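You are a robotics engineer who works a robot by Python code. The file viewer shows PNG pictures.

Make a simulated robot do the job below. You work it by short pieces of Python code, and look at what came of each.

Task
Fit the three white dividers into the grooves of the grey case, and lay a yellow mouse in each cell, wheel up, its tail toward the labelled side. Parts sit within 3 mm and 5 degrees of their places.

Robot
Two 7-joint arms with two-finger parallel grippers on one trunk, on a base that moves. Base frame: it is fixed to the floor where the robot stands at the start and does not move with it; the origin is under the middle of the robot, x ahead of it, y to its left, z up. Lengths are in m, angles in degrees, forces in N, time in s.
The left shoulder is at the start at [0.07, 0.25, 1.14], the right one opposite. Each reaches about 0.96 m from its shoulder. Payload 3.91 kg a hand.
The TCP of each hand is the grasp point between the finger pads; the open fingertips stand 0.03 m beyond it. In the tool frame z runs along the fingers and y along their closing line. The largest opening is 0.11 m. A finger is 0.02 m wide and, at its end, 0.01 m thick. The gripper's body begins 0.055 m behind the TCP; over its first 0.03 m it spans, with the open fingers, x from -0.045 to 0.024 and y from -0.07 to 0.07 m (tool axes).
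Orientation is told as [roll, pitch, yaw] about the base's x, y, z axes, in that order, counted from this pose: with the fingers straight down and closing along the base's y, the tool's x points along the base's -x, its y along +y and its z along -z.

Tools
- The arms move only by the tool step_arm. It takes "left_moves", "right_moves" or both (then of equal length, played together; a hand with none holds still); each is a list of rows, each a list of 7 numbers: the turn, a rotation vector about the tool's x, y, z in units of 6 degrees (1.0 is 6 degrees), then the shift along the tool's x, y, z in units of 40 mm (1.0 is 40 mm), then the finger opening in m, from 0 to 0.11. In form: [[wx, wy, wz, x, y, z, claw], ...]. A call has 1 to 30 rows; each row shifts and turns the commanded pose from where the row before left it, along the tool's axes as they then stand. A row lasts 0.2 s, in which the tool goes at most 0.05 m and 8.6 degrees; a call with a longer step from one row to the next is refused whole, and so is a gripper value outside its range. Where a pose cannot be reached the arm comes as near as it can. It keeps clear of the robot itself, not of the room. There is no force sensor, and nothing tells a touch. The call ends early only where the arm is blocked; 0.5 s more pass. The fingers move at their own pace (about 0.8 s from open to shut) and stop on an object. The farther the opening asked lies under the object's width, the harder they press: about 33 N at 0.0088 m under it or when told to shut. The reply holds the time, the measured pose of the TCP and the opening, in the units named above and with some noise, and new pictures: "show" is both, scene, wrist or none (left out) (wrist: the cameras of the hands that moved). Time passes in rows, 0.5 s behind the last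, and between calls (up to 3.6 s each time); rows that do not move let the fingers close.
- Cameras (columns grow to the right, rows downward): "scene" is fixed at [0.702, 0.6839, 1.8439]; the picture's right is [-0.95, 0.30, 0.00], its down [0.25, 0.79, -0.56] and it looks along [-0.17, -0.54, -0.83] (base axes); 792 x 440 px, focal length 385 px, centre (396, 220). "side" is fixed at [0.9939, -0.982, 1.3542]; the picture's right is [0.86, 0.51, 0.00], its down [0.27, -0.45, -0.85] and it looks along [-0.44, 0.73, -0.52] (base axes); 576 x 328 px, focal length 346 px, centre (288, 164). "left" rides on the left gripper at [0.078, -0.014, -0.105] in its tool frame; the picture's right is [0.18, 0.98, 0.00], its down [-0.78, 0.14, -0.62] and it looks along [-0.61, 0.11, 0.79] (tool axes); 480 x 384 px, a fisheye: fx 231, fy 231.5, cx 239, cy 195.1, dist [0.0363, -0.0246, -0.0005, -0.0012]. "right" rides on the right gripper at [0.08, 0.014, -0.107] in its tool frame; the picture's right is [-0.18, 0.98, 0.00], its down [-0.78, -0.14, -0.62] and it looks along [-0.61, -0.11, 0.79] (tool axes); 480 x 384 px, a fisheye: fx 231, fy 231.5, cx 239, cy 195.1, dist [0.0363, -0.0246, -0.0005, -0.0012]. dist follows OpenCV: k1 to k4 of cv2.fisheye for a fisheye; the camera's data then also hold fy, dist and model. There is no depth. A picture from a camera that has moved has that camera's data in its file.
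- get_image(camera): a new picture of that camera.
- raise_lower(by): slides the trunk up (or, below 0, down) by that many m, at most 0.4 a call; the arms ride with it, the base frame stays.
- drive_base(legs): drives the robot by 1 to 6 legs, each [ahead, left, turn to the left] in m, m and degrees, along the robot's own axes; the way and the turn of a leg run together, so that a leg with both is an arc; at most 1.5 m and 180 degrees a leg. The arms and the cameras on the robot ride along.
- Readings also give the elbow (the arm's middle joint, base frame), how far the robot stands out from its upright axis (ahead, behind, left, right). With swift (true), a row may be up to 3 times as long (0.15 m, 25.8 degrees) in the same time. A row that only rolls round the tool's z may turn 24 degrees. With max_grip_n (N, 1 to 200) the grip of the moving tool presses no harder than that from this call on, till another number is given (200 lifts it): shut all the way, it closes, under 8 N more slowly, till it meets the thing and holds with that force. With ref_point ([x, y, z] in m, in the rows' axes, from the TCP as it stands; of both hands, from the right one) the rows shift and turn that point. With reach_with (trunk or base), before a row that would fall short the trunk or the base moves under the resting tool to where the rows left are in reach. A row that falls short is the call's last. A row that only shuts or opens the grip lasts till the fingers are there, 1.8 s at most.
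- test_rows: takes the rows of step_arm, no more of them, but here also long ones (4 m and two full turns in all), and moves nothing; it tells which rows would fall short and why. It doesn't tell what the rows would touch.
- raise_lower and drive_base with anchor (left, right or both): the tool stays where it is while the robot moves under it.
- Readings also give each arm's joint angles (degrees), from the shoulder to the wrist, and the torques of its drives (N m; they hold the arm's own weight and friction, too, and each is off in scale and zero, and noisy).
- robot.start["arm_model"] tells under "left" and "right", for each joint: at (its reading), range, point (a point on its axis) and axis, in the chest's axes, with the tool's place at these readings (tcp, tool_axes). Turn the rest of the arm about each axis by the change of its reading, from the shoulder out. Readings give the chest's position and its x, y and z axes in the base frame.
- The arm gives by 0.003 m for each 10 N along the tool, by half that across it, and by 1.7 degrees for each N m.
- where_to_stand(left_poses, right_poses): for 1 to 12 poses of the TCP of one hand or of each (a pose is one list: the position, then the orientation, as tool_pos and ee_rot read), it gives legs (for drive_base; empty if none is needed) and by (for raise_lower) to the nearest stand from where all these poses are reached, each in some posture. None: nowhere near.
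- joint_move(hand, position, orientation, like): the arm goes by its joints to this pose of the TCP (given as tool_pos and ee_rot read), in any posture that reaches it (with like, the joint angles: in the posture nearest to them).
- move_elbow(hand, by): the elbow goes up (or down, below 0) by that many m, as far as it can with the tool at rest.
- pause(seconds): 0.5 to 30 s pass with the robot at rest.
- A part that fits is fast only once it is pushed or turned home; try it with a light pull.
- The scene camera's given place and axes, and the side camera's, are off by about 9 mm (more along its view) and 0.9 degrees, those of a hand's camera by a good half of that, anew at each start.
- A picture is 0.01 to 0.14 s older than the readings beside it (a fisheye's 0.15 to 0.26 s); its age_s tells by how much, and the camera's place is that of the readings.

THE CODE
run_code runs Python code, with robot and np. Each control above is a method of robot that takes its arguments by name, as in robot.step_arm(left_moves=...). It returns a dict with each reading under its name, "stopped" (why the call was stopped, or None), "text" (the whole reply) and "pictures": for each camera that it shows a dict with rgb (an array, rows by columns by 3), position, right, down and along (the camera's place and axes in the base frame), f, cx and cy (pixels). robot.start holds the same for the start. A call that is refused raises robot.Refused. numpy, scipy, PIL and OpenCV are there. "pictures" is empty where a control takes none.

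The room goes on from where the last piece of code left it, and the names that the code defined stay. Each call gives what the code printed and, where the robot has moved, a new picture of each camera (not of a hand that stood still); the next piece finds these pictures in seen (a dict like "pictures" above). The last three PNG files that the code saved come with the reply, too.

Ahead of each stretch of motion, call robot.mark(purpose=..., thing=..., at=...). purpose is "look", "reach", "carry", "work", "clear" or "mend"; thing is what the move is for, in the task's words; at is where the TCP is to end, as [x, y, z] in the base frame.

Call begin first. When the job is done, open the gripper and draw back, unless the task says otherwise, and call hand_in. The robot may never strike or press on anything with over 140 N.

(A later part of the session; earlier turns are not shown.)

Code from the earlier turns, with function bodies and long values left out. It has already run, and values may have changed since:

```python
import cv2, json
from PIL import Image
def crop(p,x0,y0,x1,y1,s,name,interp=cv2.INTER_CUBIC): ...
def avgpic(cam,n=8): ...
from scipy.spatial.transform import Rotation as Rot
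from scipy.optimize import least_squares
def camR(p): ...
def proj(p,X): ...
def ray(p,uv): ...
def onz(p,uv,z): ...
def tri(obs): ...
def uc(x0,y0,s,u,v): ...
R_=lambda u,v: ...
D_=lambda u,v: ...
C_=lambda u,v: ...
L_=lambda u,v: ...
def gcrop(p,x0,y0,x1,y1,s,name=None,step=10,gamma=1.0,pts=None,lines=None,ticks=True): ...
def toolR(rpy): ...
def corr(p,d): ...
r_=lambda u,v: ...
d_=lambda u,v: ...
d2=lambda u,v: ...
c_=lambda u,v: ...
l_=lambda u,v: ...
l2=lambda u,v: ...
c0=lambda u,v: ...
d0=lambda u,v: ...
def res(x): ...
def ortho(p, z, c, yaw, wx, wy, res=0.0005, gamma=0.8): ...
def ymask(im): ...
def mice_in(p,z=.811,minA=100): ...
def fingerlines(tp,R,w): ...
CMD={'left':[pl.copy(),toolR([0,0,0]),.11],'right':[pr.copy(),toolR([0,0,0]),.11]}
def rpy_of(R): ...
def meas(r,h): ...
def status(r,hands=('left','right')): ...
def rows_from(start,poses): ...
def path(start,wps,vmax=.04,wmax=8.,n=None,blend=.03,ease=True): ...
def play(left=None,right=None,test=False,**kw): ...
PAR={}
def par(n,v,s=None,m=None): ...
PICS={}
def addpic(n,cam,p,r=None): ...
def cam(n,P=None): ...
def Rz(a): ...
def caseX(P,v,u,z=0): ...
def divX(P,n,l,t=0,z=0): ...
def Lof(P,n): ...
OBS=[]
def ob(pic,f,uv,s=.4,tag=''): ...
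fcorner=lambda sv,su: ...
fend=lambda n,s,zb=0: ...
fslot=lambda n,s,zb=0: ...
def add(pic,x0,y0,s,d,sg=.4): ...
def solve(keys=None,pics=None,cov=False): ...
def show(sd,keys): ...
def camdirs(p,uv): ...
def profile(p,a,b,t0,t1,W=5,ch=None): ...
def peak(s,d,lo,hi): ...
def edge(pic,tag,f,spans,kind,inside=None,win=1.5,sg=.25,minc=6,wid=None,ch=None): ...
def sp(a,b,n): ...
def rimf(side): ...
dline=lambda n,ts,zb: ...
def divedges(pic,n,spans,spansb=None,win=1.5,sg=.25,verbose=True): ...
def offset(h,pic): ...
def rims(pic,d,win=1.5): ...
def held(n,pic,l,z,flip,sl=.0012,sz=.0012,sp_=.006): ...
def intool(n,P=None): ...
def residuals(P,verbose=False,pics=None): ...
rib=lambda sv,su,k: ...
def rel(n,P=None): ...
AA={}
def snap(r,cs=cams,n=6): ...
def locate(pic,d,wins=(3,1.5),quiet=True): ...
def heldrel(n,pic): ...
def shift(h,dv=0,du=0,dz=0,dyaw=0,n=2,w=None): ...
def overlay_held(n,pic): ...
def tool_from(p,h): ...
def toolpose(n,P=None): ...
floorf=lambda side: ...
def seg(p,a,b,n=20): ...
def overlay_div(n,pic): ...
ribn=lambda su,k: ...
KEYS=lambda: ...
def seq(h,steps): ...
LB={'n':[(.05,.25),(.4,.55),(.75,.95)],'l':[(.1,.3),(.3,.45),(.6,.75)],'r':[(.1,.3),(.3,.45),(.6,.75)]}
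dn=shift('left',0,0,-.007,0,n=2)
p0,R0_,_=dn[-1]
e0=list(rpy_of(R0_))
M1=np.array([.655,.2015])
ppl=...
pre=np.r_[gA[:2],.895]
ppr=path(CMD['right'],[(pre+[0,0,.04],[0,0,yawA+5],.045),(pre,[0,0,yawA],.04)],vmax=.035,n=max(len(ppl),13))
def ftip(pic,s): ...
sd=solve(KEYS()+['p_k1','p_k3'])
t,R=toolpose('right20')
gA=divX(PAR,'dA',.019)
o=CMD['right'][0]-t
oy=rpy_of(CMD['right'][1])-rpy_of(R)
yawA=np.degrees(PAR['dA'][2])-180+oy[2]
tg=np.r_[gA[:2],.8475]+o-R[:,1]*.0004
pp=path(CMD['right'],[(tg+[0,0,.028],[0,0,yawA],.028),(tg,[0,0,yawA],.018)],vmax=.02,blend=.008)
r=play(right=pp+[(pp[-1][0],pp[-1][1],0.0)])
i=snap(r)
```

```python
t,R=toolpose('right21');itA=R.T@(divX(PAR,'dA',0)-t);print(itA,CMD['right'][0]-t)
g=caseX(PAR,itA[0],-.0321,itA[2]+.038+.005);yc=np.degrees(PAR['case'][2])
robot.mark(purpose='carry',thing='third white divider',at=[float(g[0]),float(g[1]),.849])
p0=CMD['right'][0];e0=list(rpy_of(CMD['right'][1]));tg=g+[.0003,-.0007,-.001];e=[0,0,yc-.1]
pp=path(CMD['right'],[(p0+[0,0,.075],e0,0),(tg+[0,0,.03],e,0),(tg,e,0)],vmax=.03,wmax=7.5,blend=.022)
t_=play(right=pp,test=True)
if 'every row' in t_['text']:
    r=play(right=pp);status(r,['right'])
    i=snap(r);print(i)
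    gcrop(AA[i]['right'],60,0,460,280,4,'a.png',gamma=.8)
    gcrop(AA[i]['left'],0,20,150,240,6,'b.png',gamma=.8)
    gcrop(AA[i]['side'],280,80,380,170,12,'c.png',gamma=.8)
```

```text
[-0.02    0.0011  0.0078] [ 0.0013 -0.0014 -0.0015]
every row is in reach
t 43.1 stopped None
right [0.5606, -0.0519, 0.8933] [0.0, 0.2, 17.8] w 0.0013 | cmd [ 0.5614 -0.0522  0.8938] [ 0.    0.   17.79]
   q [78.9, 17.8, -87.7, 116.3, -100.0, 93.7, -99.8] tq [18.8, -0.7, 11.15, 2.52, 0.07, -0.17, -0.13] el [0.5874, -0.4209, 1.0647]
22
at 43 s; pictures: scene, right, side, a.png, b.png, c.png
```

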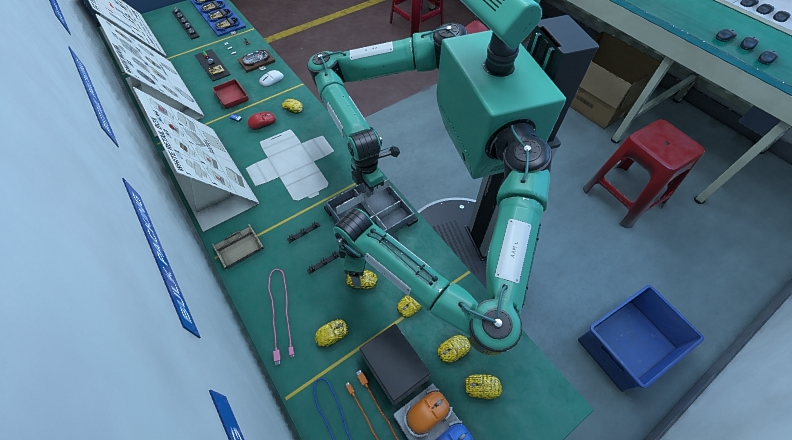

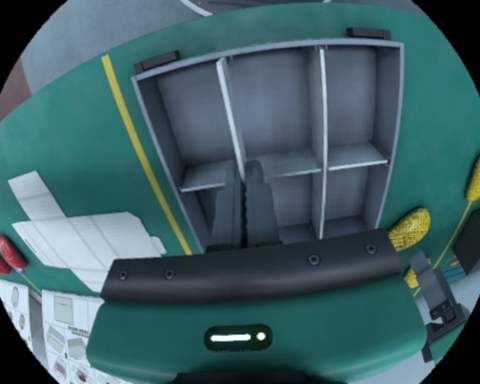

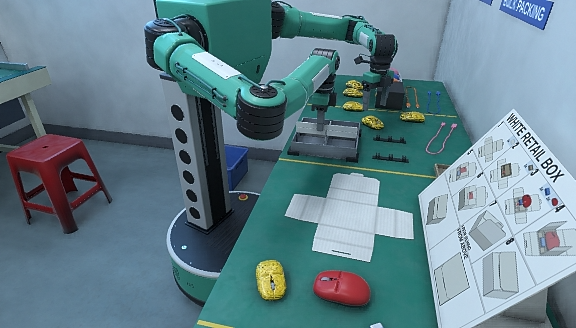

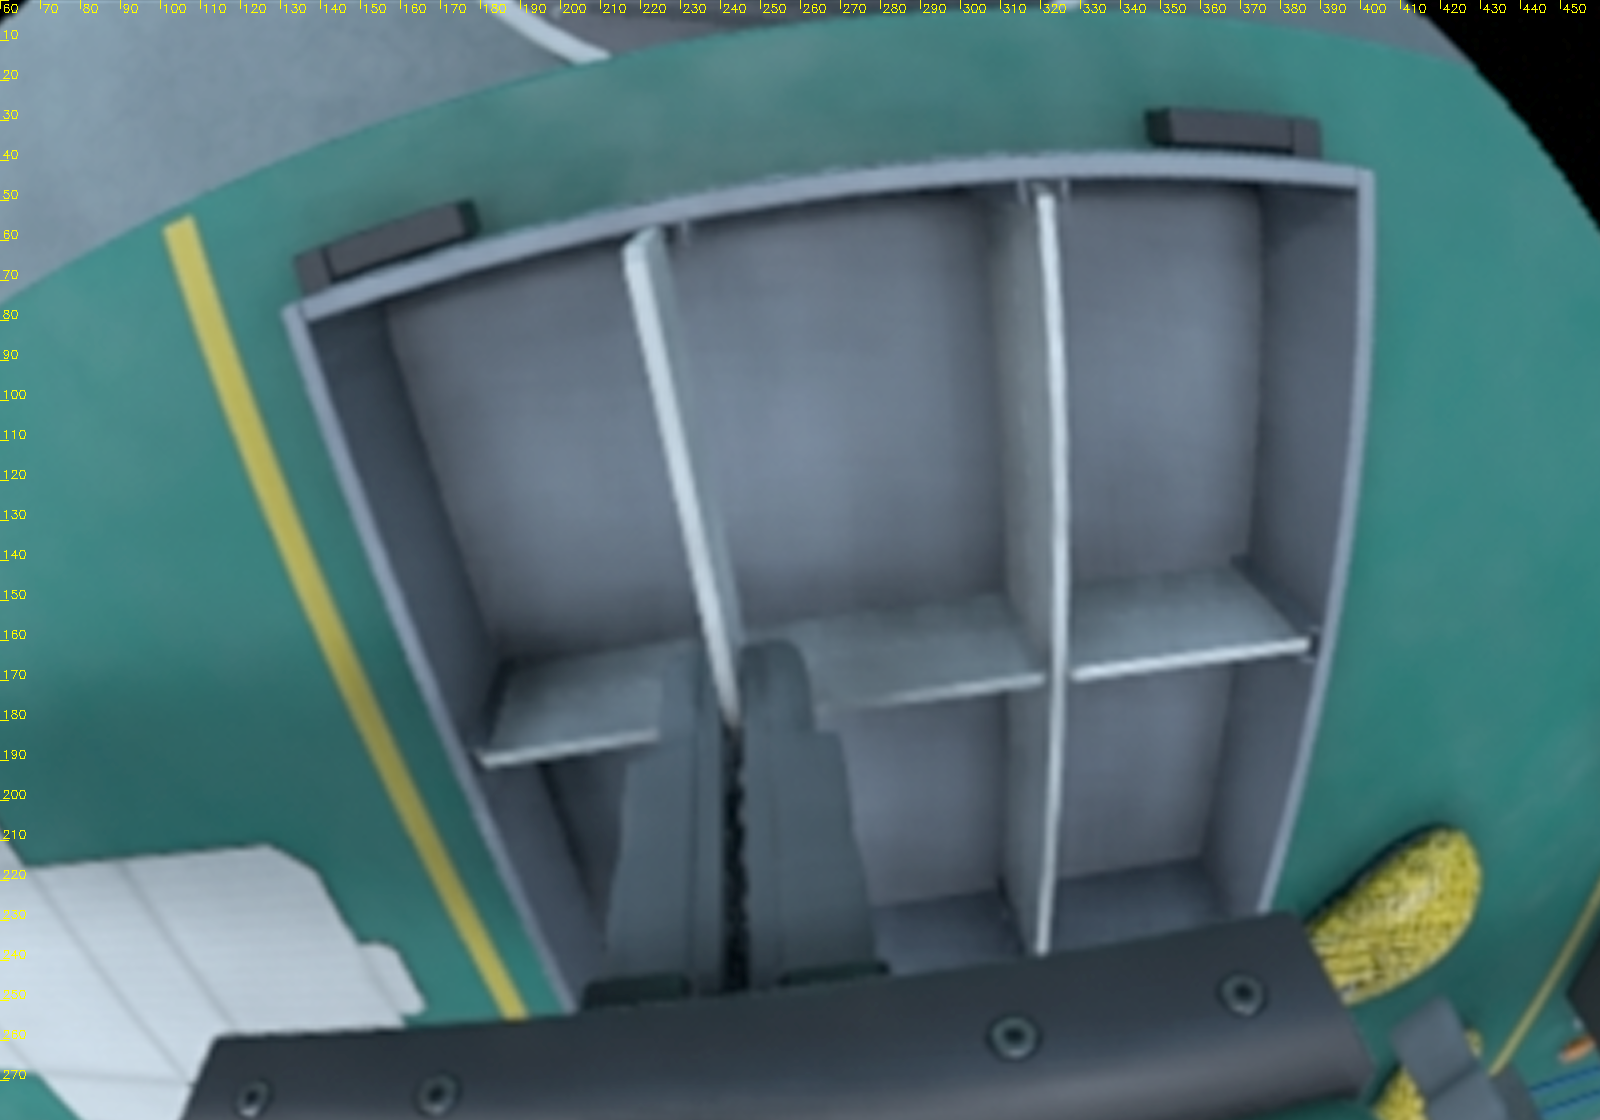

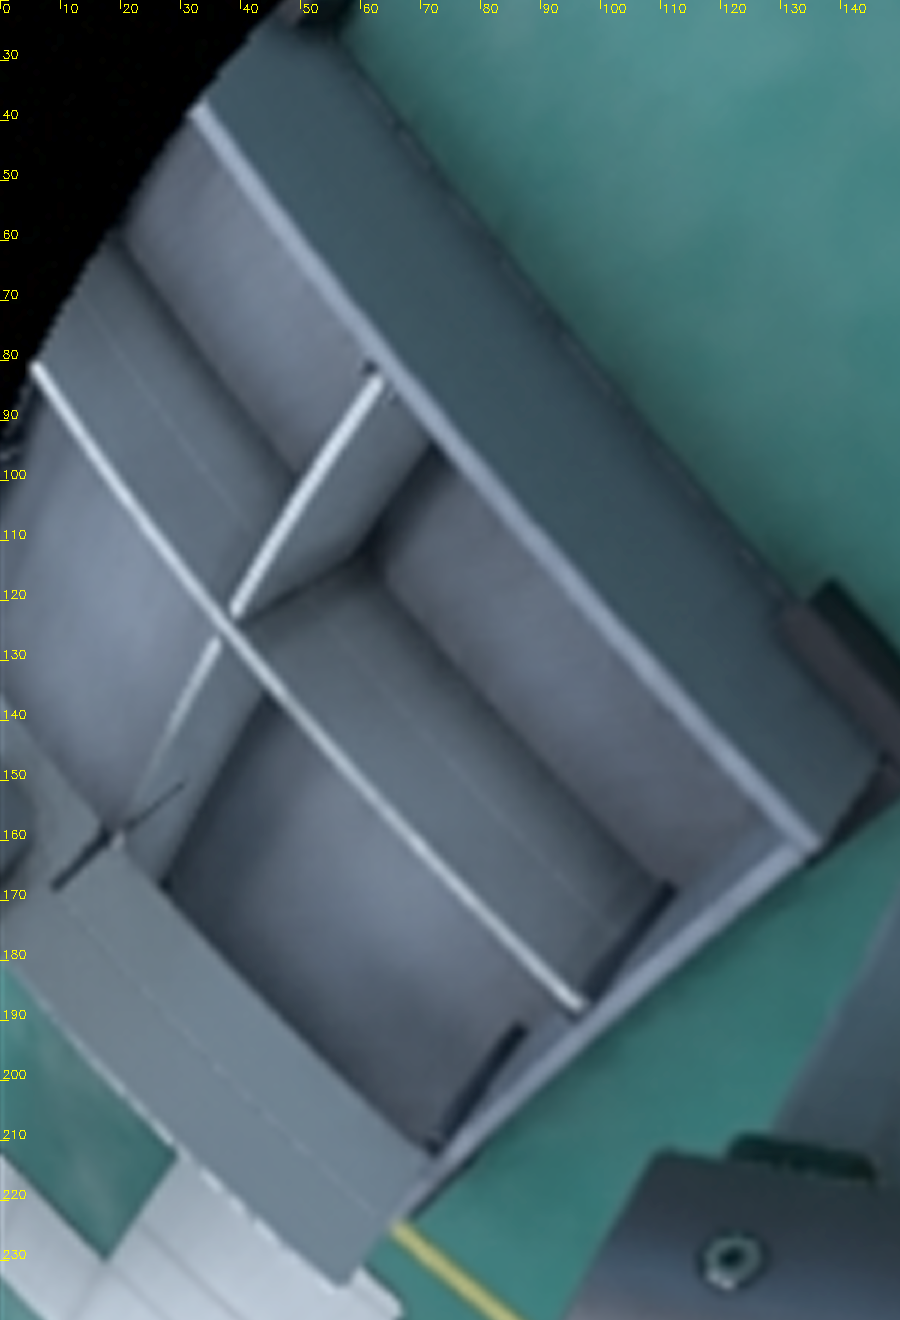

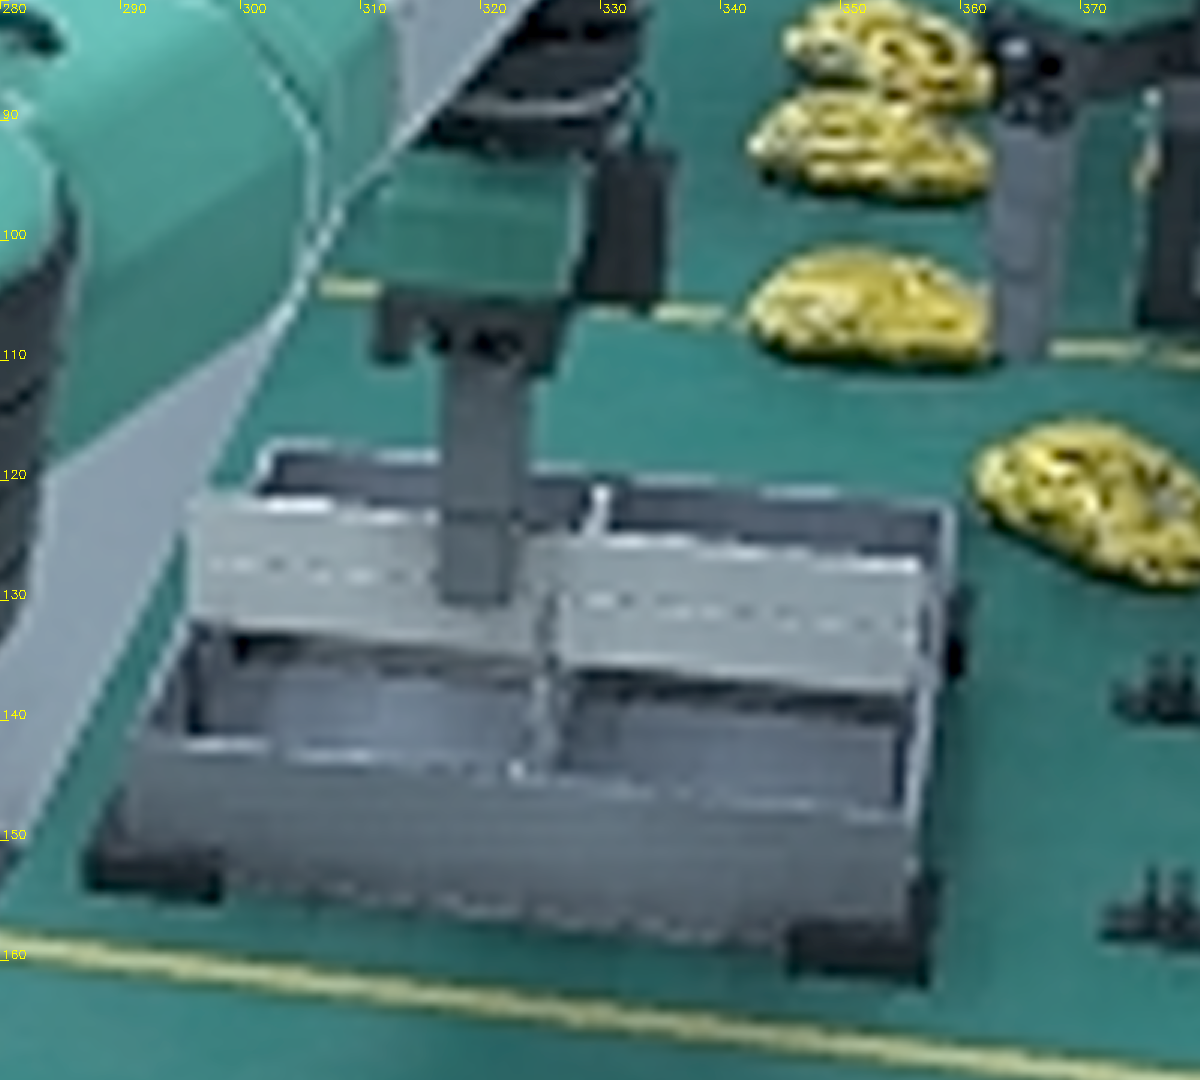

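```python
held('hA22','right22',itA[0],itA[2],1)
c=PAR['case'];X=caseX(PAR,0,.032,-.002);par('sB',[X[0],X[1],c[2]+np.pi,X[2],0,0],[1,1,1,1,.01,.02])
ob('right22',lambda P:divX(P,'hA22',P['LA'][0]/2,0,-.0025),[60+637/4,234/4],.8,'end')
ob('right22',fcorner(-1,-1),[60+292/4,314/4],.4,'c_nr');ob('right22',fcorner(-1,1),[60+1365/4,179/4],.4,'c_nl')
ob('right22',ribn(-1,1),[60+686/4,232/4],.5,'rib');ob('right22',ribn(1,-1),[60+1022/4,190/4],.5,'rib');ob('right22',ribn(1,1),[60+1065/4,190/4],.5,'rib')
ob('left22',lambda P:divX(P,'hA22',0,0,-P['H'][0]/2),[55/6,20+886/6],np.array(.8),'slot')
ob('left22',lambda P:divX(P,'hA22',-P['LA'][0]/2+.0006,0,-.0006),[345/6,20+1283/6],.6,'endfar')
sd=solve(KEYS())
for it_ in range(2):
    rims('right22',{'n':[(.05,.25),(.4,.55),(.75,.95)],'l':[(.1,.3),(.3,.45),(.6,.75),(.75,.85)],'r':[(.1,.3),(.3,.45),(.6,.75),(.75,.85)]})
    rims('left22',{'l':[(.15,.3),(.3,.45),(.6,.75),(.75,.95)],'f':[(.4,.6),(.75,.95)]})
    divedges('right22','hA22',sp(.76,.96,2),sp(.8,.94,2));divedges('left22','hA22',sp(.15,.35,2),sp(.1,.4,3))
    print(edge('right22','ridge',dline('hA22',0,0),sp(.7,.96,3),'ridge',wid=.003),edge('right22','Cridge',dline('sC',0,0),[(.05,.2),(.48,.6),(.72,.95)],'ridge',wid=.003))
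    print(edge('right22','Bridge',dline('sB',0,0),[(.1,.4),(.6,.75),(.75,.95)],'ridge',wid=.003),edge('left22','Bridge',dline('sB',0,0),[(.05,.25),(.25,.45),(.55,.75)],'ridge',wid=.003),edge('left22','Cridge',dline('sC',0,0),[(.72,.95)],'ridge',wid=.003))
    sd=solve(KEYS())
show(sd,['cam_right','case','g','hA22','n_right22']);_=residuals(PAR,.7,pics=['left22','right22'])
print('C',rel('sC'),'B',rel('sB'));print(intool('hA22'));m,y=heldrel('hA22','right22')
```

```text
cost 202.3 1090
right22 n [[-0.11, 1.32], [0.38, 1.04], [-0.24, 1.29]]
right22 l [[0.13, 1.12], [0.01, 1.13], [-0.12, 1.11], [-0.16, 1.16]]
right22 r [[-0.01, 1.05], [0.08, 1.07], [0.17, 1.08], [0.2, 1.15]]
left22 l [[-0.01, 1.05], [-0.03, 1.02], [-0.0, 1.09], [0.04, 1.1]]
left22 f [[0.56, 1.07], [0.84, 1.08]]
right22 hA22 [np.float64(-0.33), np.float64(-0.41)] []
left22 hA22 [np.float64(-1.33), np.float64(-1.21)] [np.float64(-0.77), np.float64(-0.76), np.float64(-0.72)]
[(np.float64(-0.46), np.float64(0.89)), (np.float64(-0.51), np.float64(0.85)), (np.float64(-0.56), np.float64(0.87))] [(np.float64(0.54), np.float64(1.0)), (np.float64(0.6), np.float64(0.97)), (np.float64(0.65), np.float64(0.99))]
[(np.float64(0.6), np.float64(0.93)), (np.float64(0.71), np.float64(0.9)), (np.float64(0.78), np.float64(0.9))] [(np.float64(-0.23), np.float64(1.06)), (np.float64(-0.23), np.float64(1.07)), (np.float64(-0.15), np.float64(1.0))] []
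cost 209.5 1126
right22 n [[-0.21, 1.31], [0.27, 1.04], [-0.33, 1.29]]
right22 l [[0.16, 1.12], [0.07, 1.13], [-0.02, 1.11], [-0.04, 1.16]]
right22 r [[-0.11, 1.05], [-0.04, 1.07], [0.02, 1.08], [0.04, 1.14]]
left22 l [[-0.0, 1.05], [-0.03, 1.02], [-0.03, 1.09], [0.0, 1.1]]
left22 f [[-0.02, 1.08], [0.14, 1.08]]
right22 hA22 [np.float64(0.1), np.float64(0.06)] []
left22 hA22 [np.float64(-0.24), np.float64(-0.11)] [np.float64(0.03), np.float64(0.05), np.float64(0.1)]
[(np.float64(-0.04), np.float64(0.88)), (np.float64(-0.07), np.float64(0.84)), (np.float64(-0.09), np.float64(0.85))] [(np.float64(0.11), np.float64(1.0)), (np.float64(0.13), np.float64(0.97)), (np.float64(0.18), np.float64(0.99))]
[(np.float64(0.01), np.float64(0.93)), (np.float64(-0.01), np.float64(0.89)), (np.float64(0.01), np.float64(0.9))] [(np.float64(0.0), np.float64(1.06)), (np.float64(-0.02), np.float64(1.07)), (np.float64(0.01), np.float64(1.0))] [(np.float64(1.03), np.float64(0.89))]
cost 210.2 1127
cam_right [-0.0034 -0.0038 -0.0055 -0.0006 -0.0062  0.0003] +- [0.0003 0.0005 0.0005 0.0014 0.0012 0.0011]
case [ 0.5703 -0.0147 17.8519  0.8439] +- [0.0002 0.0002 0.0471 0.0005]
g [0.0321] +- [0.0001]
hA22 [ 0.5785 -0.0462 -2.8314  0.886  -0.0066  0.0006] +- [0.0005 0.0003 0.0027 0.0007 0.0056 0.0052]
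n_right22 [-0.0002 -0.0007  0.0005 -0.0002  0.0018  0.0009] +- [0.0003 0.0003 0.0004 0.0014 0.0018 0.0012]
right22 {'end': (-1.2, 1.2)}
left22 {'slot': (-1.1, 0.1), 'endfar': (-1.8, 0.7)}
C (array([-0.2405,  0.3975, -1.3888]), np.float64(0.023066300000408546), array([0.0215, 0.    ])) B (array([-0.0519, 32.2791, -1.4567]), np.float64(0.015182619386365559), array([0.0243, 0.    ]))
[-0.0186  0.0002  0.0081  0.0018  0.0004 -0.0007]
bottom ends [-100.5  -32.4    4.7] [ 96.4 -32.7   3.4] mid [ -2.06 -32.53   4.04] yaw -0.08
at 43 s; pictures: none, as the robot has not moved
```

```python
p=cam('left22');H_=PAR['H'][0];g_=PAR['g'][0]
Ls=[seg(p,divX(PAR,'hA22',0,0,-H_),divX(PAR,'hA22',0,0,-H_/2)),(seg(p,divX(PAR,'sC',-g_,0,0),divX(PAR,'sC',-g_,0,-H_/2)),(255,255,0))]
a=gcrop(AA[22]['left'],0,140,50,180,14,gamma=.7,lines=Ls);a2=gcrop(AA[22]['left'],0,140,50,180,14,gamma=.7)
p=cam('right22');L=PAR['LA'][0]/2;th=PAR['th'][0]/2
Ls=[seg(p,divX(PAR,'hA22',L,s*th,-H_),divX(PAR,'hA22',L,s*th,0)) for s in(-1,1)]+[(seg(p,caseX(PAR,-PAR['cdim'][0]+.0018,-.06),caseX(PAR,-PAR['cdim'][0]+.0018,0)),(255,255,0))]
b=gcrop(AA[22]['right'],200,40,250,80,14,gamma=.9,lines=Ls);b2=gcrop(AA[22]['right'],200,40,250,80,14,gamma=.9)
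Image.fromarray(np.vstack([np.hstack([a,a2]),np.hstack([b,b2])])).save('a.png')
```

```text
at 43 s; pictures: a.png
```

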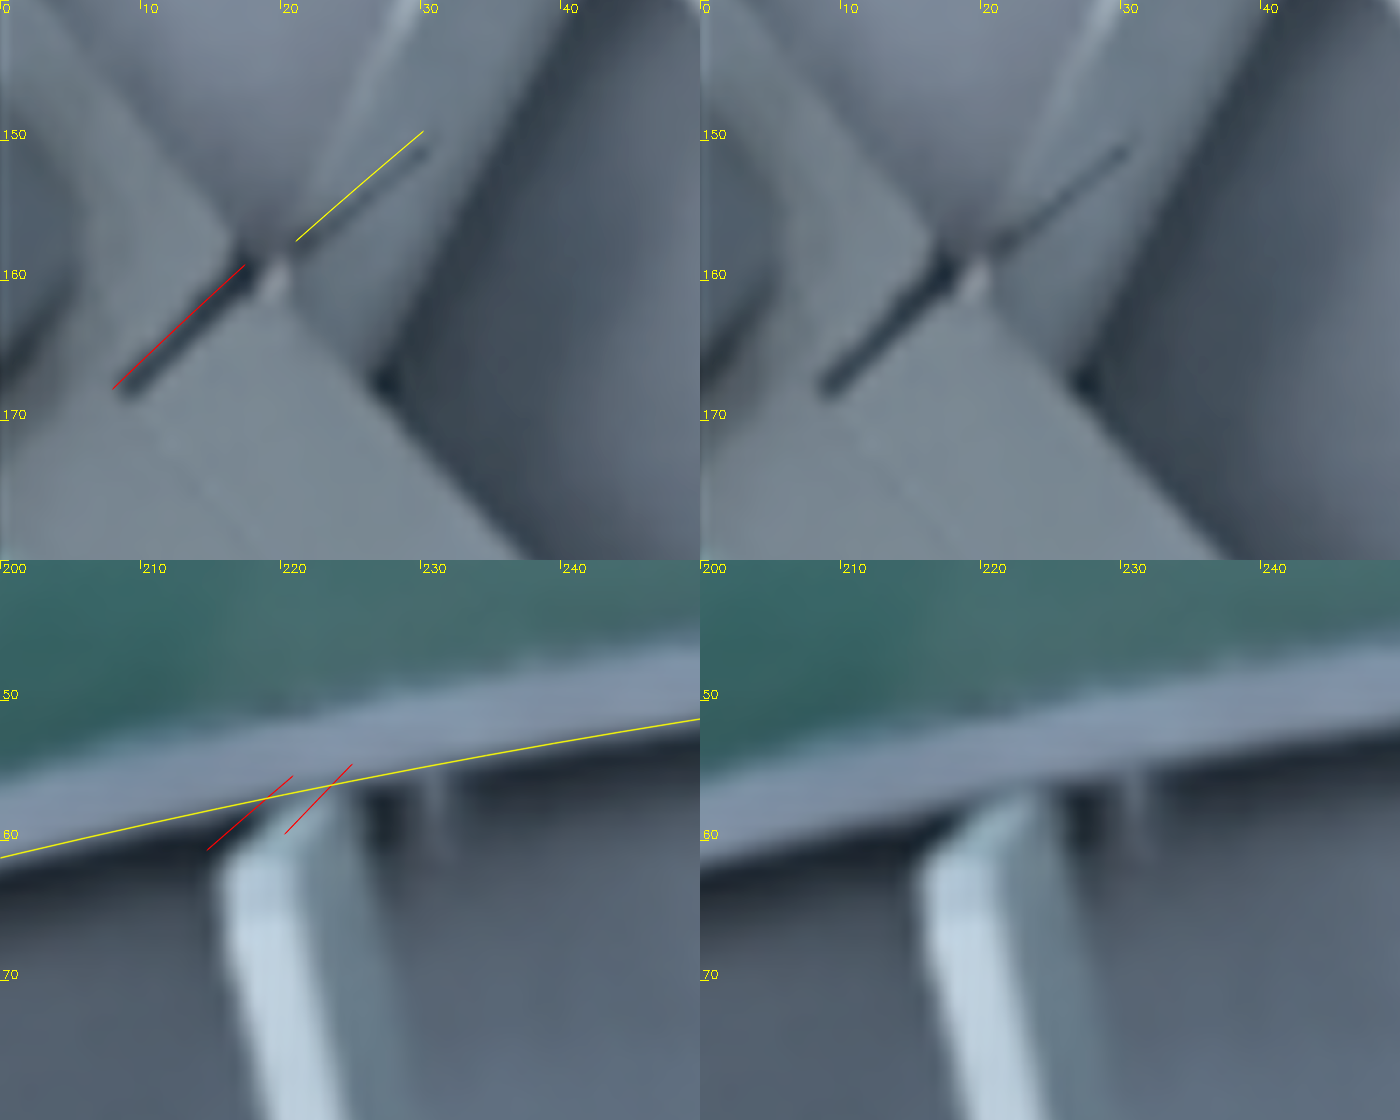

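```python
PAR['hA22'][:2]+=(Rz(PAR['case'][2])@[.0007,0,0])[:2]
OBS[:]=[e for e in OBS if not(e[0]=='right22' and e[4]=='end')]
ob('right22',lambda P:divX(P,'hA22',P['LA'][0]/2,0,-.002),[217.9,60.4],.5,'end')
r=play(right=seq('right',[(.0013,.0004,-.002,.08,2),(0,0,-.014,0,4)]));status(r,['right'])
i=snap(r,['left','right']);locate(f'right{i}',LB);m,y=heldrel('hA22',f'right{i}')
gcrop(AA[i]['right'],90,0,430,270,4,'a.png',gamma=.8,lines=overlay_held('hA22',f'right{i}'))
gcrop(AA[i]['left'],0,100,120,240,8,'b.png',gamma=.8)
```

```text
t 44.8 stopped None
right [0.5615, -0.0517, 0.8783] [0.0, 0.3, 17.8] w 0.0013 | cmd [ 0.5625 -0.0514  0.8778] [ 0.    0.   17.87]
   q [77.7, 17.7, -89.0, 115.6, -101.7, 92.6, -100.2] tq [18.64, -1.37, 9.95, 1.75, -0.07, -0.06, -0.01] el [0.5893, -0.4198, 1.0571]
right23 noise [ 0.875  -0.3876  1.1002 -0.1932  0.1336 -0.7097] n 9
bottom ends [-98.6 -32.  -10.3] [ 98.3 -32.4 -11.5] mid [ -0.18 -32.17 -10.93] yaw -0.11
at 45 s; pictures: scene, right, side, a.png, b.png
```

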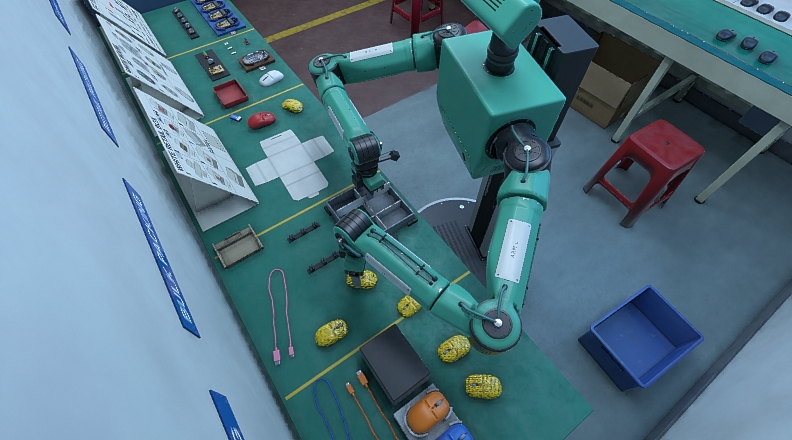

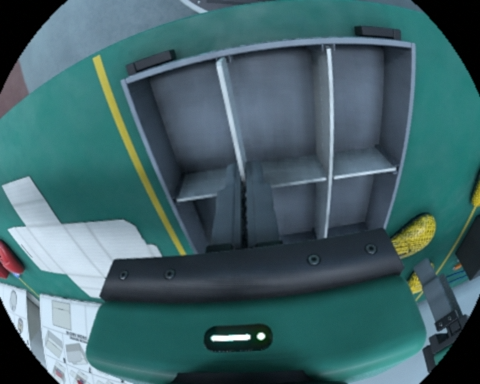

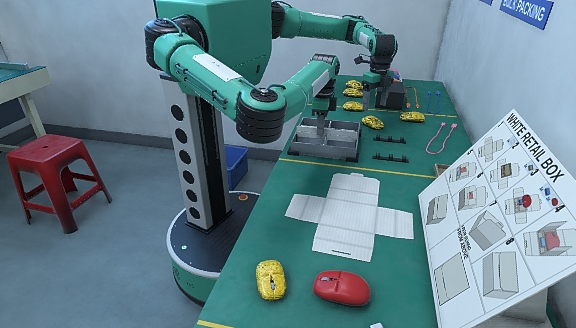

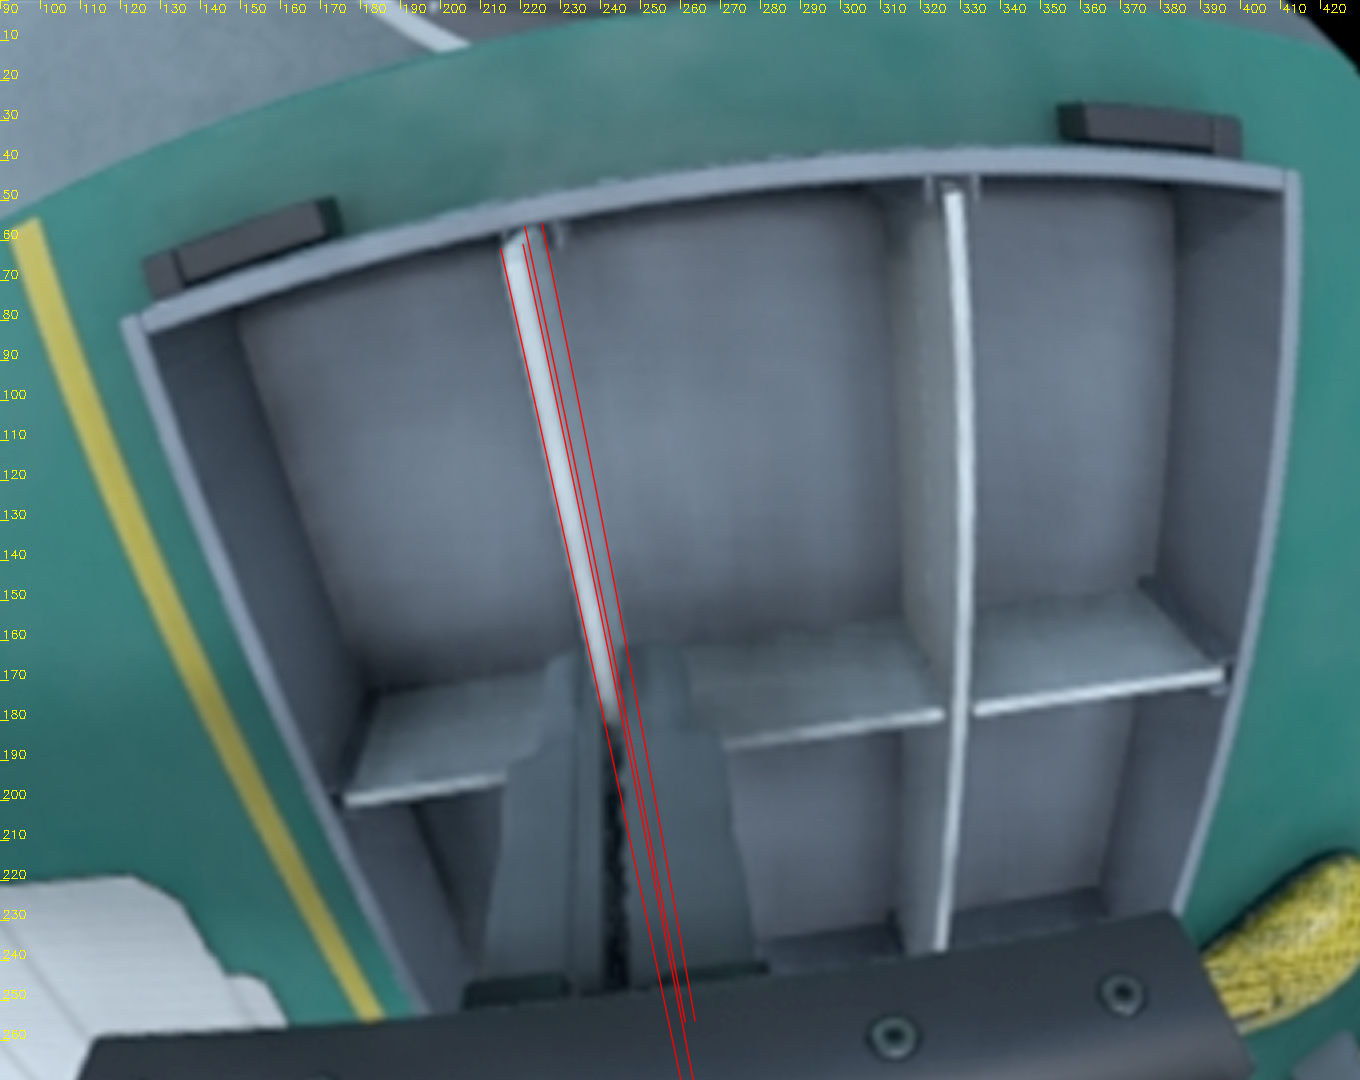

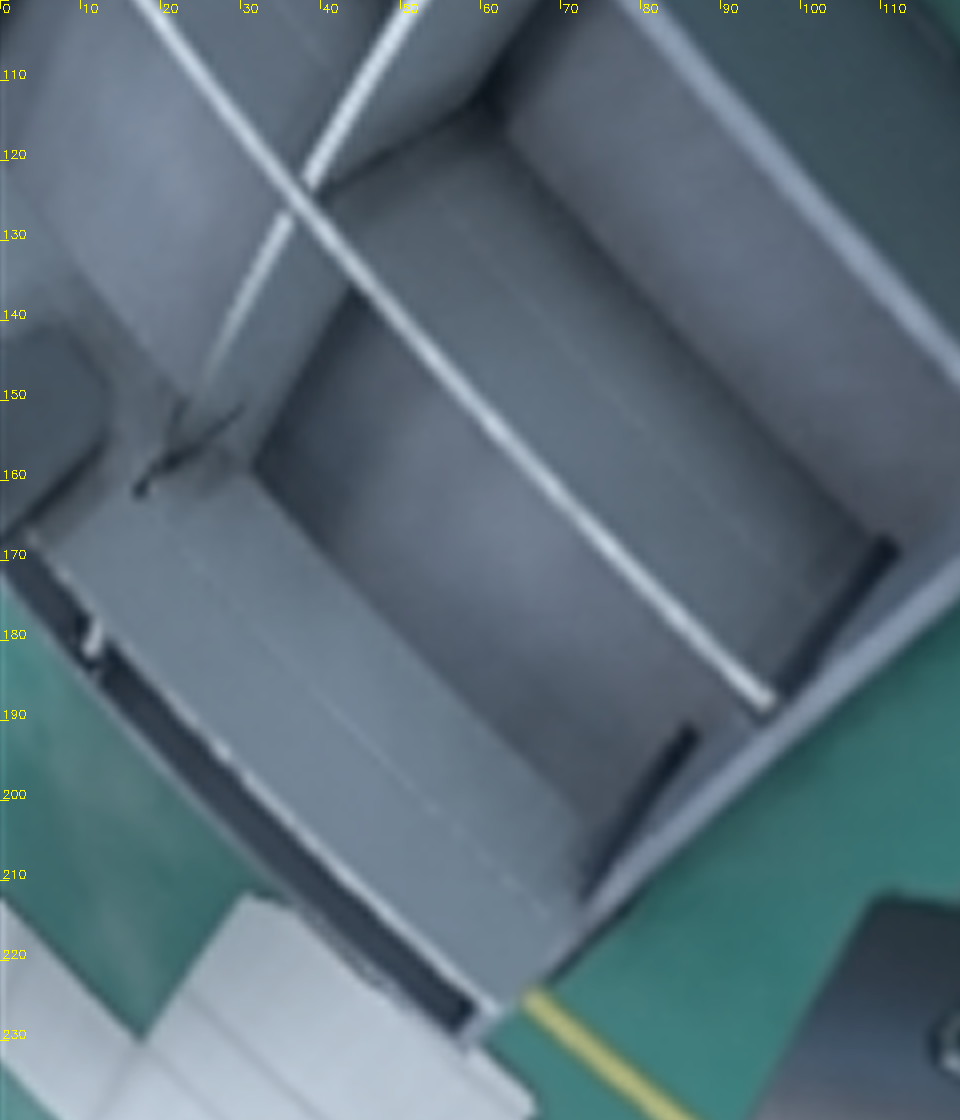

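```python
robot.mark(purpose='work',thing='third white divider',at=[float(g[0]),float(g[1]),.849])
r=play(right=seq('right',[(0,.0001,-.017,.05,4)]));status(r,['right'])
i=snap(r,['right'],3);locate(f'right{i}',LB);m,y=heldrel('hA22',f'right{i}')
if m[2]<-.0255:
    r=play(right=seq('right',[(0,0,-.0398-m[2]-.005,0,4)]));status(r,['right'])
    i=snap(r);locate(f'right{i}',LB);m,y=heldrel('hA22',f'right{i}')
    gcrop(AA[i]['left'],0,60,150,240,7,'b.png',gamma=.8)
gcrop(AA[i]['right'],80,0,450,270,4,'a.png',gamma=.8,lines=overlay_held('hA22',f'right{i}'))
```

```text
t 45.9 stopped None
right [0.5599, -0.0511, 0.8608] [0.0, 0.2, 17.8] w 0.0013 | cmd [ 0.5625 -0.0513  0.8608] [ 0.    0.   17.92]
   q [76.4, 17.8, -90.3, 115.2, -103.6, 91.5, -100.4] tq [18.19, -1.26, 9.97, 2.59, 0.03, -0.1, -0.09] el [0.5842, -0.4212, 1.0496]
right24 noise [ 0.1103 -0.4946  1.3478 -0.2483  0.6485 -0.193 ] n 7
bottom ends [-99.6 -31.6 -26.7] [ 97.3 -31.9 -27.7] mid [ -1.17 -31.77 -27.17] yaw -0.09
t 46.9 stopped None
right [0.5606, -0.0509, 0.8508] [-0.1, 0.1, 17.8] w 0.0013 | cmd [ 0.5625 -0.0513  0.8431] [ 0.    0.   17.92]
   q [75.6, 17.6, -91.2, 114.5, -104.8, 90.7, -100.8] tq [12.47, -2.27, 3.66, 1.07, -0.02, -0.72, -0.08] el [0.5868, -0.4205, 1.0448]
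right25 noise [-0.453  -0.4249  0.1564 -0.1813  0.2985 -0.4542] n 7
bottom ends [-99.  -31.3 -38.2] [ 97.9 -31.8 -39.1] mid [ -0.58 -31.52 -38.65] yaw -0.14
at 47 s; pictures: scene, right, side, b.png, a.png
```

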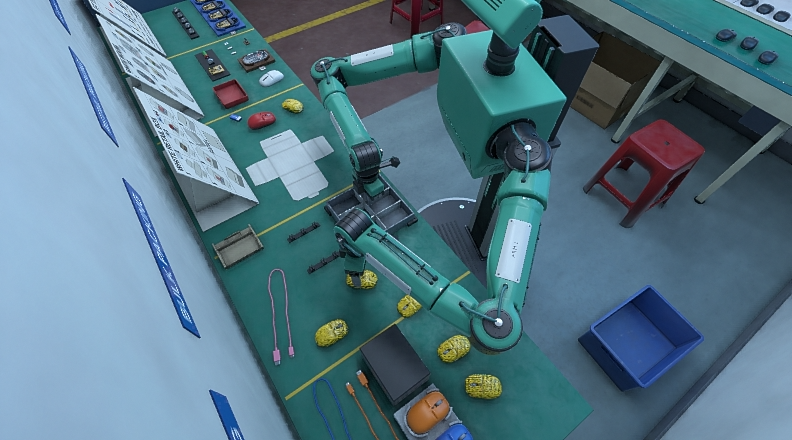

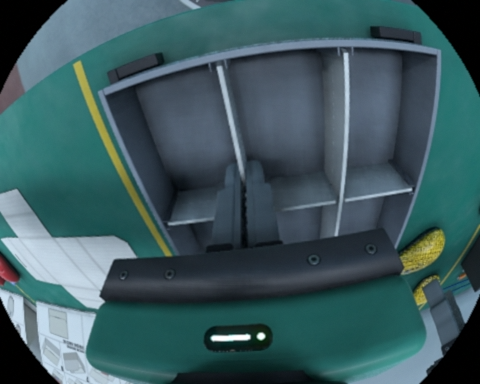

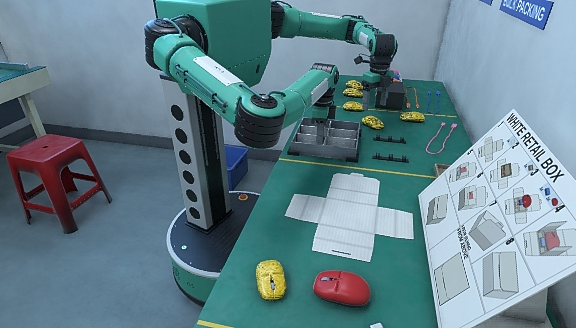

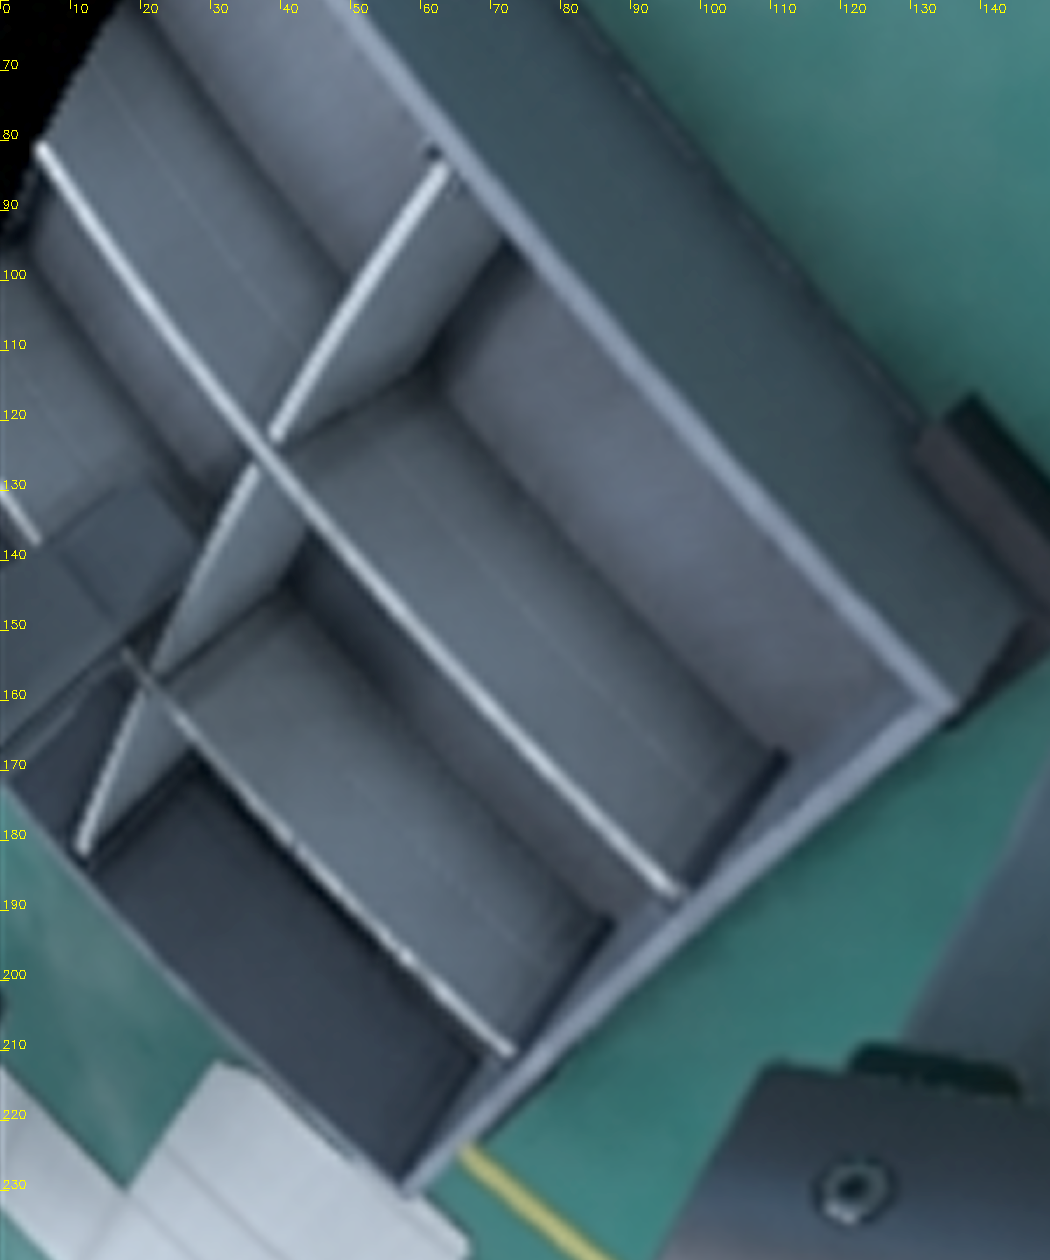

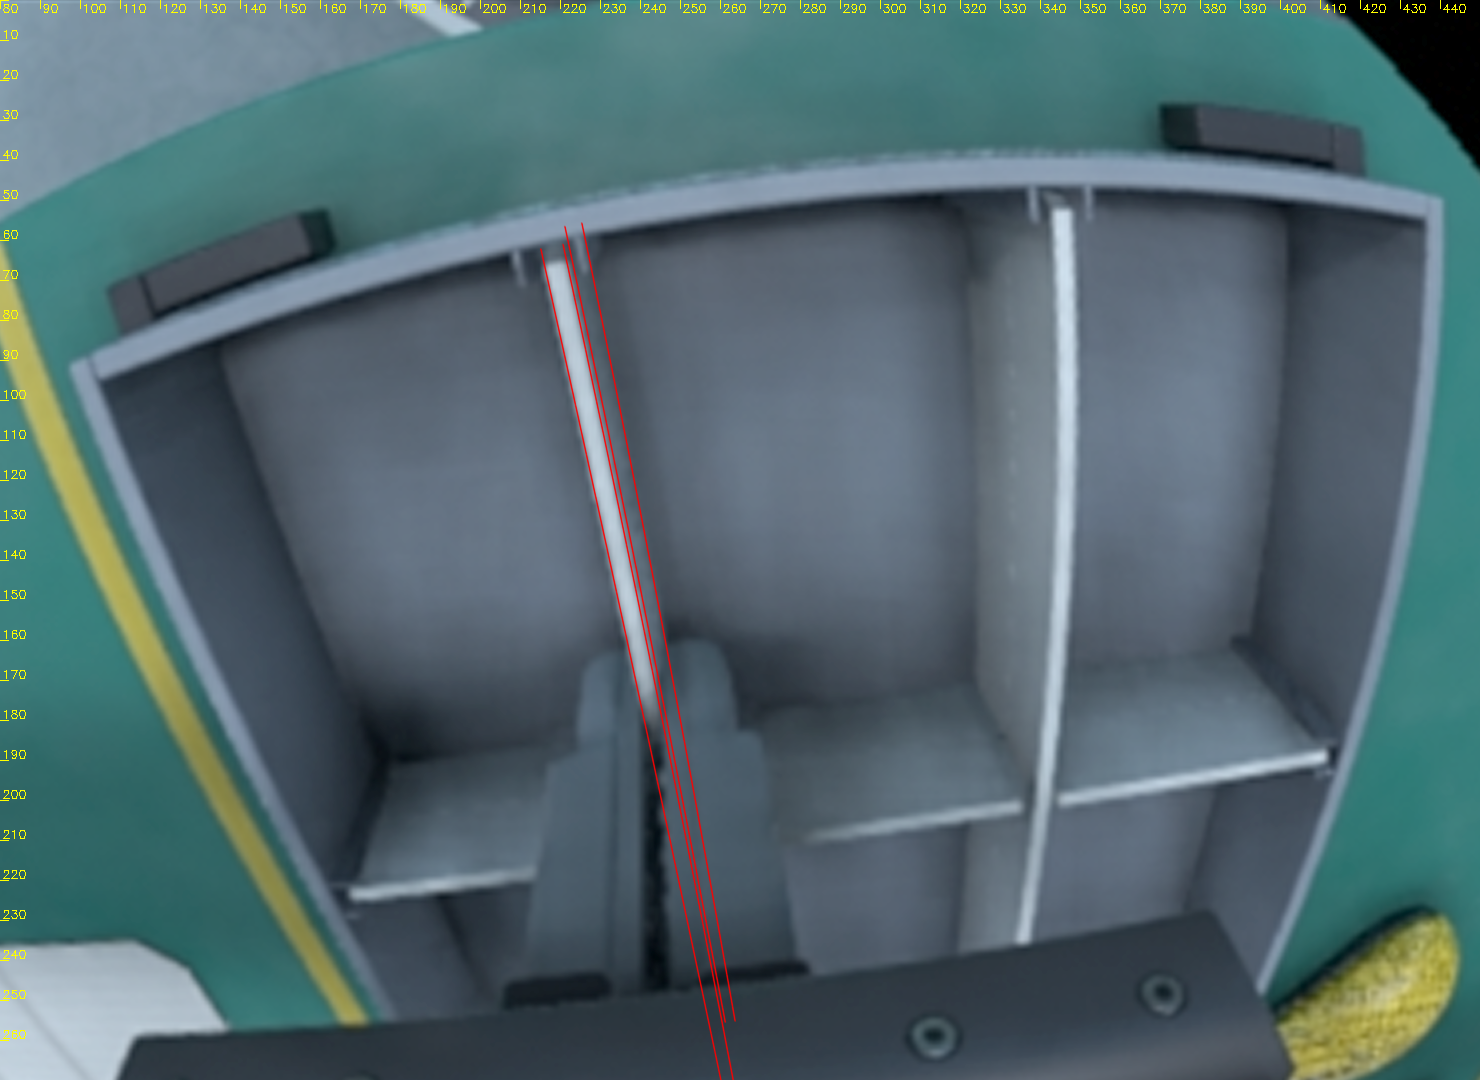

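```python
from scipy.spatial import ConvexHull
MP={1:[.655,.2015,-26],2:[.539,.315,24],3:[.772,.329,195],4:[.473,.467,10],5:[.439,.576,-20],6:[.728,-.602,-52]}
MP={k:np.array([v[0],v[1],np.radians(v[2]),PAR['zt'][0]]) for k,v in MP.items()}
# shape: L,W,H, z0 equator, xw widest, xh highest, n tail, n nose, n section, n profile tail, n profile nose, taper, under-cut
SH=np.array([.089,.054,.029,.008,-.005,-.008,2.4,3.2,2.3,2.2,2.2,.05,.003])
tt,uu=np.meshgrid(np.linspace(0,2*np.pi,96,endpoint=False),np.linspace(0,np.pi/2*.98,16))
def shape(S):
    L,W,H,z0,xw,xh,nt,nn,ns,npt,npn,tap,uc_=S
    c,s=np.cos(tt),np.sin(tt);n=np.where(c>0,nn,nt)
    ex=np.sign(c)*np.abs(c)**(2/n);ey=np.sign(s)*np.abs(s)**(2/n)
    x0=xw+ex*np.where(c>0,L/2-xw,L/2+xw);y0=ey*W/2*(1-tap*np.maximum(ex,0)**2)
    npf=np.where(c>0,npn,npt);nz=ns*s**2+npf*c**2
    k=np.cos(uu)**(2/nz);z=z0+(H-z0)*np.sin(uu)**(2/nz)
    top=np.stack([xh+(x0-xh)*k,y0*k,z],-1).reshape(-1,3)
    bot=np.stack([x0[0]*(1-2*uc_/L),y0[0]*(1-2*uc_/W),0*x0[0]],-1)
    mid=np.stack([x0[0]*(1-.5*uc_/L),y0[0]*(1-.5*uc_/W),0*x0[0]+z0*.45],-1)
    return np.vstack([top,bot,mid])
def mworld(m,pts):
    R=Rz(m[2]) if len(m)==4 else Rz(m[2])@Rot.from_euler('xy',m[4:6]).as_matrix()
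    return pts@R.T+[m[0],m[1],m[3]]
def sil(pic,m,thr=0,grow=4,up=4):
    p=cam(pic);q=proj(p,mworld(m,shape(SH)));h=q[ConvexHull(q).vertices]
    x0,y0=np.floor(h.min(0)-grow-4).astype(int);x1,y1=np.ceil(h.max(0)+grow+4).astype(int)
    H_,W_=p['rgb'].shape[:2]
    if x0<0 or y0<0 or x1>W_ or y1>H_: return None
    f=p['rgb'].astype(np.float32);f=f[...,0]-f[...,2]
    M=np.array([[up,0,-x0*up],[0,up,-y0*up]],float);c=cv2.warpAffine(f,M,((x1-x0)*up,(y1-y0)*up),flags=cv2.INTER_CUBIC)
    roi=np.zeros(c.shape,np.uint8);cv2.fillConvexPoly(roi,((h-[x0,y0])*up).astype(np.int32),1)
    roi=cv2.dilate(roi,cv2.getStructuringElement(cv2.MORPH_ELLIPSE,(2*grow*up+1,)*2))
    mk=((c>thr)&(roi>0)).astype(np.uint8);cs,_=cv2.findContours(mk,cv2.RETR_EXTERNAL,cv2.CHAIN_APPROX_NONE)
    if not cs: return None
    mk[:]=0;cv2.drawContours(mk,[max(cs,key=cv2.contourArea)],-1,1,-1)
    k=int(min(np.ptp(h,axis=0))*up*.42)|1
    mk=cv2.morphologyEx(mk,cv2.MORPH_OPEN,cv2.getStructuringElement(cv2.MORPH_ELLIPSE,(k,k)))
    cs,_=cv2.findContours(mk,cv2.RETR_EXTERNAL,cv2.CHAIN_APPROX_NONE)
    if not cs: return None
    return max(cs,key=cv2.contourArea)[:,0,:]/up+[x0,y0]
def planes(pic,con,nd=32):
    p=cam(pic);d=ray(p,con);ax=d.mean(0);ax/=np.linalg.norm(ax);e1=np.cross(ax,[0.01,0.02,1]);e1/=np.linalg.norm(e1);e2=np.cross(ax,e1)
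    xy=np.stack([d@e1,d@e2],1)/(d@ax)[:,None];a=np.linspace(0,2*np.pi,nd,endpoint=False);D=np.stack([np.cos(a),np.sin(a)],1)
    hh=(xy@D.T).max(0)+.12/p['f'];N=D[:,:1]*e1+D[:,1:]*e2-hh[:,None]*ax;N/=np.linalg.norm(N,axis=1)[:,None]
    return N,N@p['position'],p['position'],p['f'],con[(xy@D.T).argmax(0)]
VIEWS={1:['left0','left1','left20','right0','right1','scene0','side0'],2:['left0','left1','left15','left16','scene0','side0'],3:['left0','left20','scene0','side0'],4:['left0','left1','scene0'],5:['left0','scene0'],6:['right1','scene0','side0']}
SIL={}
for k,v in VIEWS.items():
    for pic in v:
        c=sil(pic,MP[k])
        if c is not None: SIL[k,pic]=(c,planes(pic,c))
def mres(m,pts,pl):
    N,d,o,f=pl[:4];X=mworld(m,pts);return ((X@N.T).max(0)-d)/np.linalg.norm(X.mean(0)-o)*f
SH0=SH.copy();SS=np.array([.01,.01,.01,.005,.008,.008,.7,.9,.6,.6,.6,.1,.003])
def fitall():
    global SH
    ks=list(MP)
    def f(x):
        pts=shape(x[:13]);o=[(x[:13]-SH0)/SS]
        for (k,pic),(c,pl) in SIL.items():
            if k in ks: j=13+3*ks.index(k);o.append(mres(np.r_[x[j:j+3],MP[k][3]],pts,pl)/(.5 if pic[0]!='s' else .7))
        return np.concatenate(o)
    s=least_squares(f,np.r_[SH,np.concatenate([MP[k][:3] for k in ks])],loss='soft_l1',x_scale=np.r_[SS*.1,[.001,.001,.02]*len(ks)],max_nfev=40)
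    SH=s.x[:13]
    for j,k in enumerate(ks): MP[k][:3]=s.x[13+3*j:16+3*j];print(k,MP[k][:2],round(np.degrees(MP[k][2]),1))
    print(SH,s.cost,len(s.fun))
fitall()
def silshow(keys,name,S=230):
    ims=[]
    for k,pic in keys:
        c=SIL[k,pic][0];p=cam(pic);q=proj(p,mworld(MP[k],shape(SH)));h=q[ConvexHull(q).vertices];h=np.vstack([h,h[:1]])
        ctr=c.mean(0);w=int(np.ptp(c,axis=0).max()*.65)+2;x0,y0=(ctr-w).astype(int)
        im=gcrop(p,x0,y0,x0+2*w,y0+2*w,S/(2*w)+1e-6,lines=[h,(c,(0,200,255))],ticks=False)[:S,:S].copy();cv2.putText(im,f'{k} {pic}',(3,14),0,.5,(255,255,255),1);ims.append(im)
    n=min(6,len(ims))
    while len(ims)%n: ims.append(ims[0]*0)
    Image.fromarray(np.vstack([np.hstack(ims[i:i+n]) for i in range(0,len(ims),n)])).save(name)
silshow(list(SIL),'a.png',250)
```

```text
code44:14: RuntimeWarning: divide by zero encountered in power
  k=np.cos(uu)**(2/nz);z=z0+(H-z0)*np.sin(uu)**(2/nz)
code44:21: RuntimeWarning: invalid value encountered in matmul
  return pts@R.T+[m[0],m[1],m[3]]
1 [0.6552 0.2015] -25.6
2 [0.5384 0.3153] 25.0
3 [0.7713 0.3291] 195.7
4 [0.473  0.4668] 7.9
5 [0.4383 0.5752] -23.0
6 [ 0.7301 -0.6033] -48.7
[ 0.0928  0.0563  0.0313  0.0089 -0.0098 -0.0137  2.2791  2.745   2.7041  1.9095  1.2585 -0.15    0.0092] 249.27267108689122 781
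at 47 s; pictures: a.png
```

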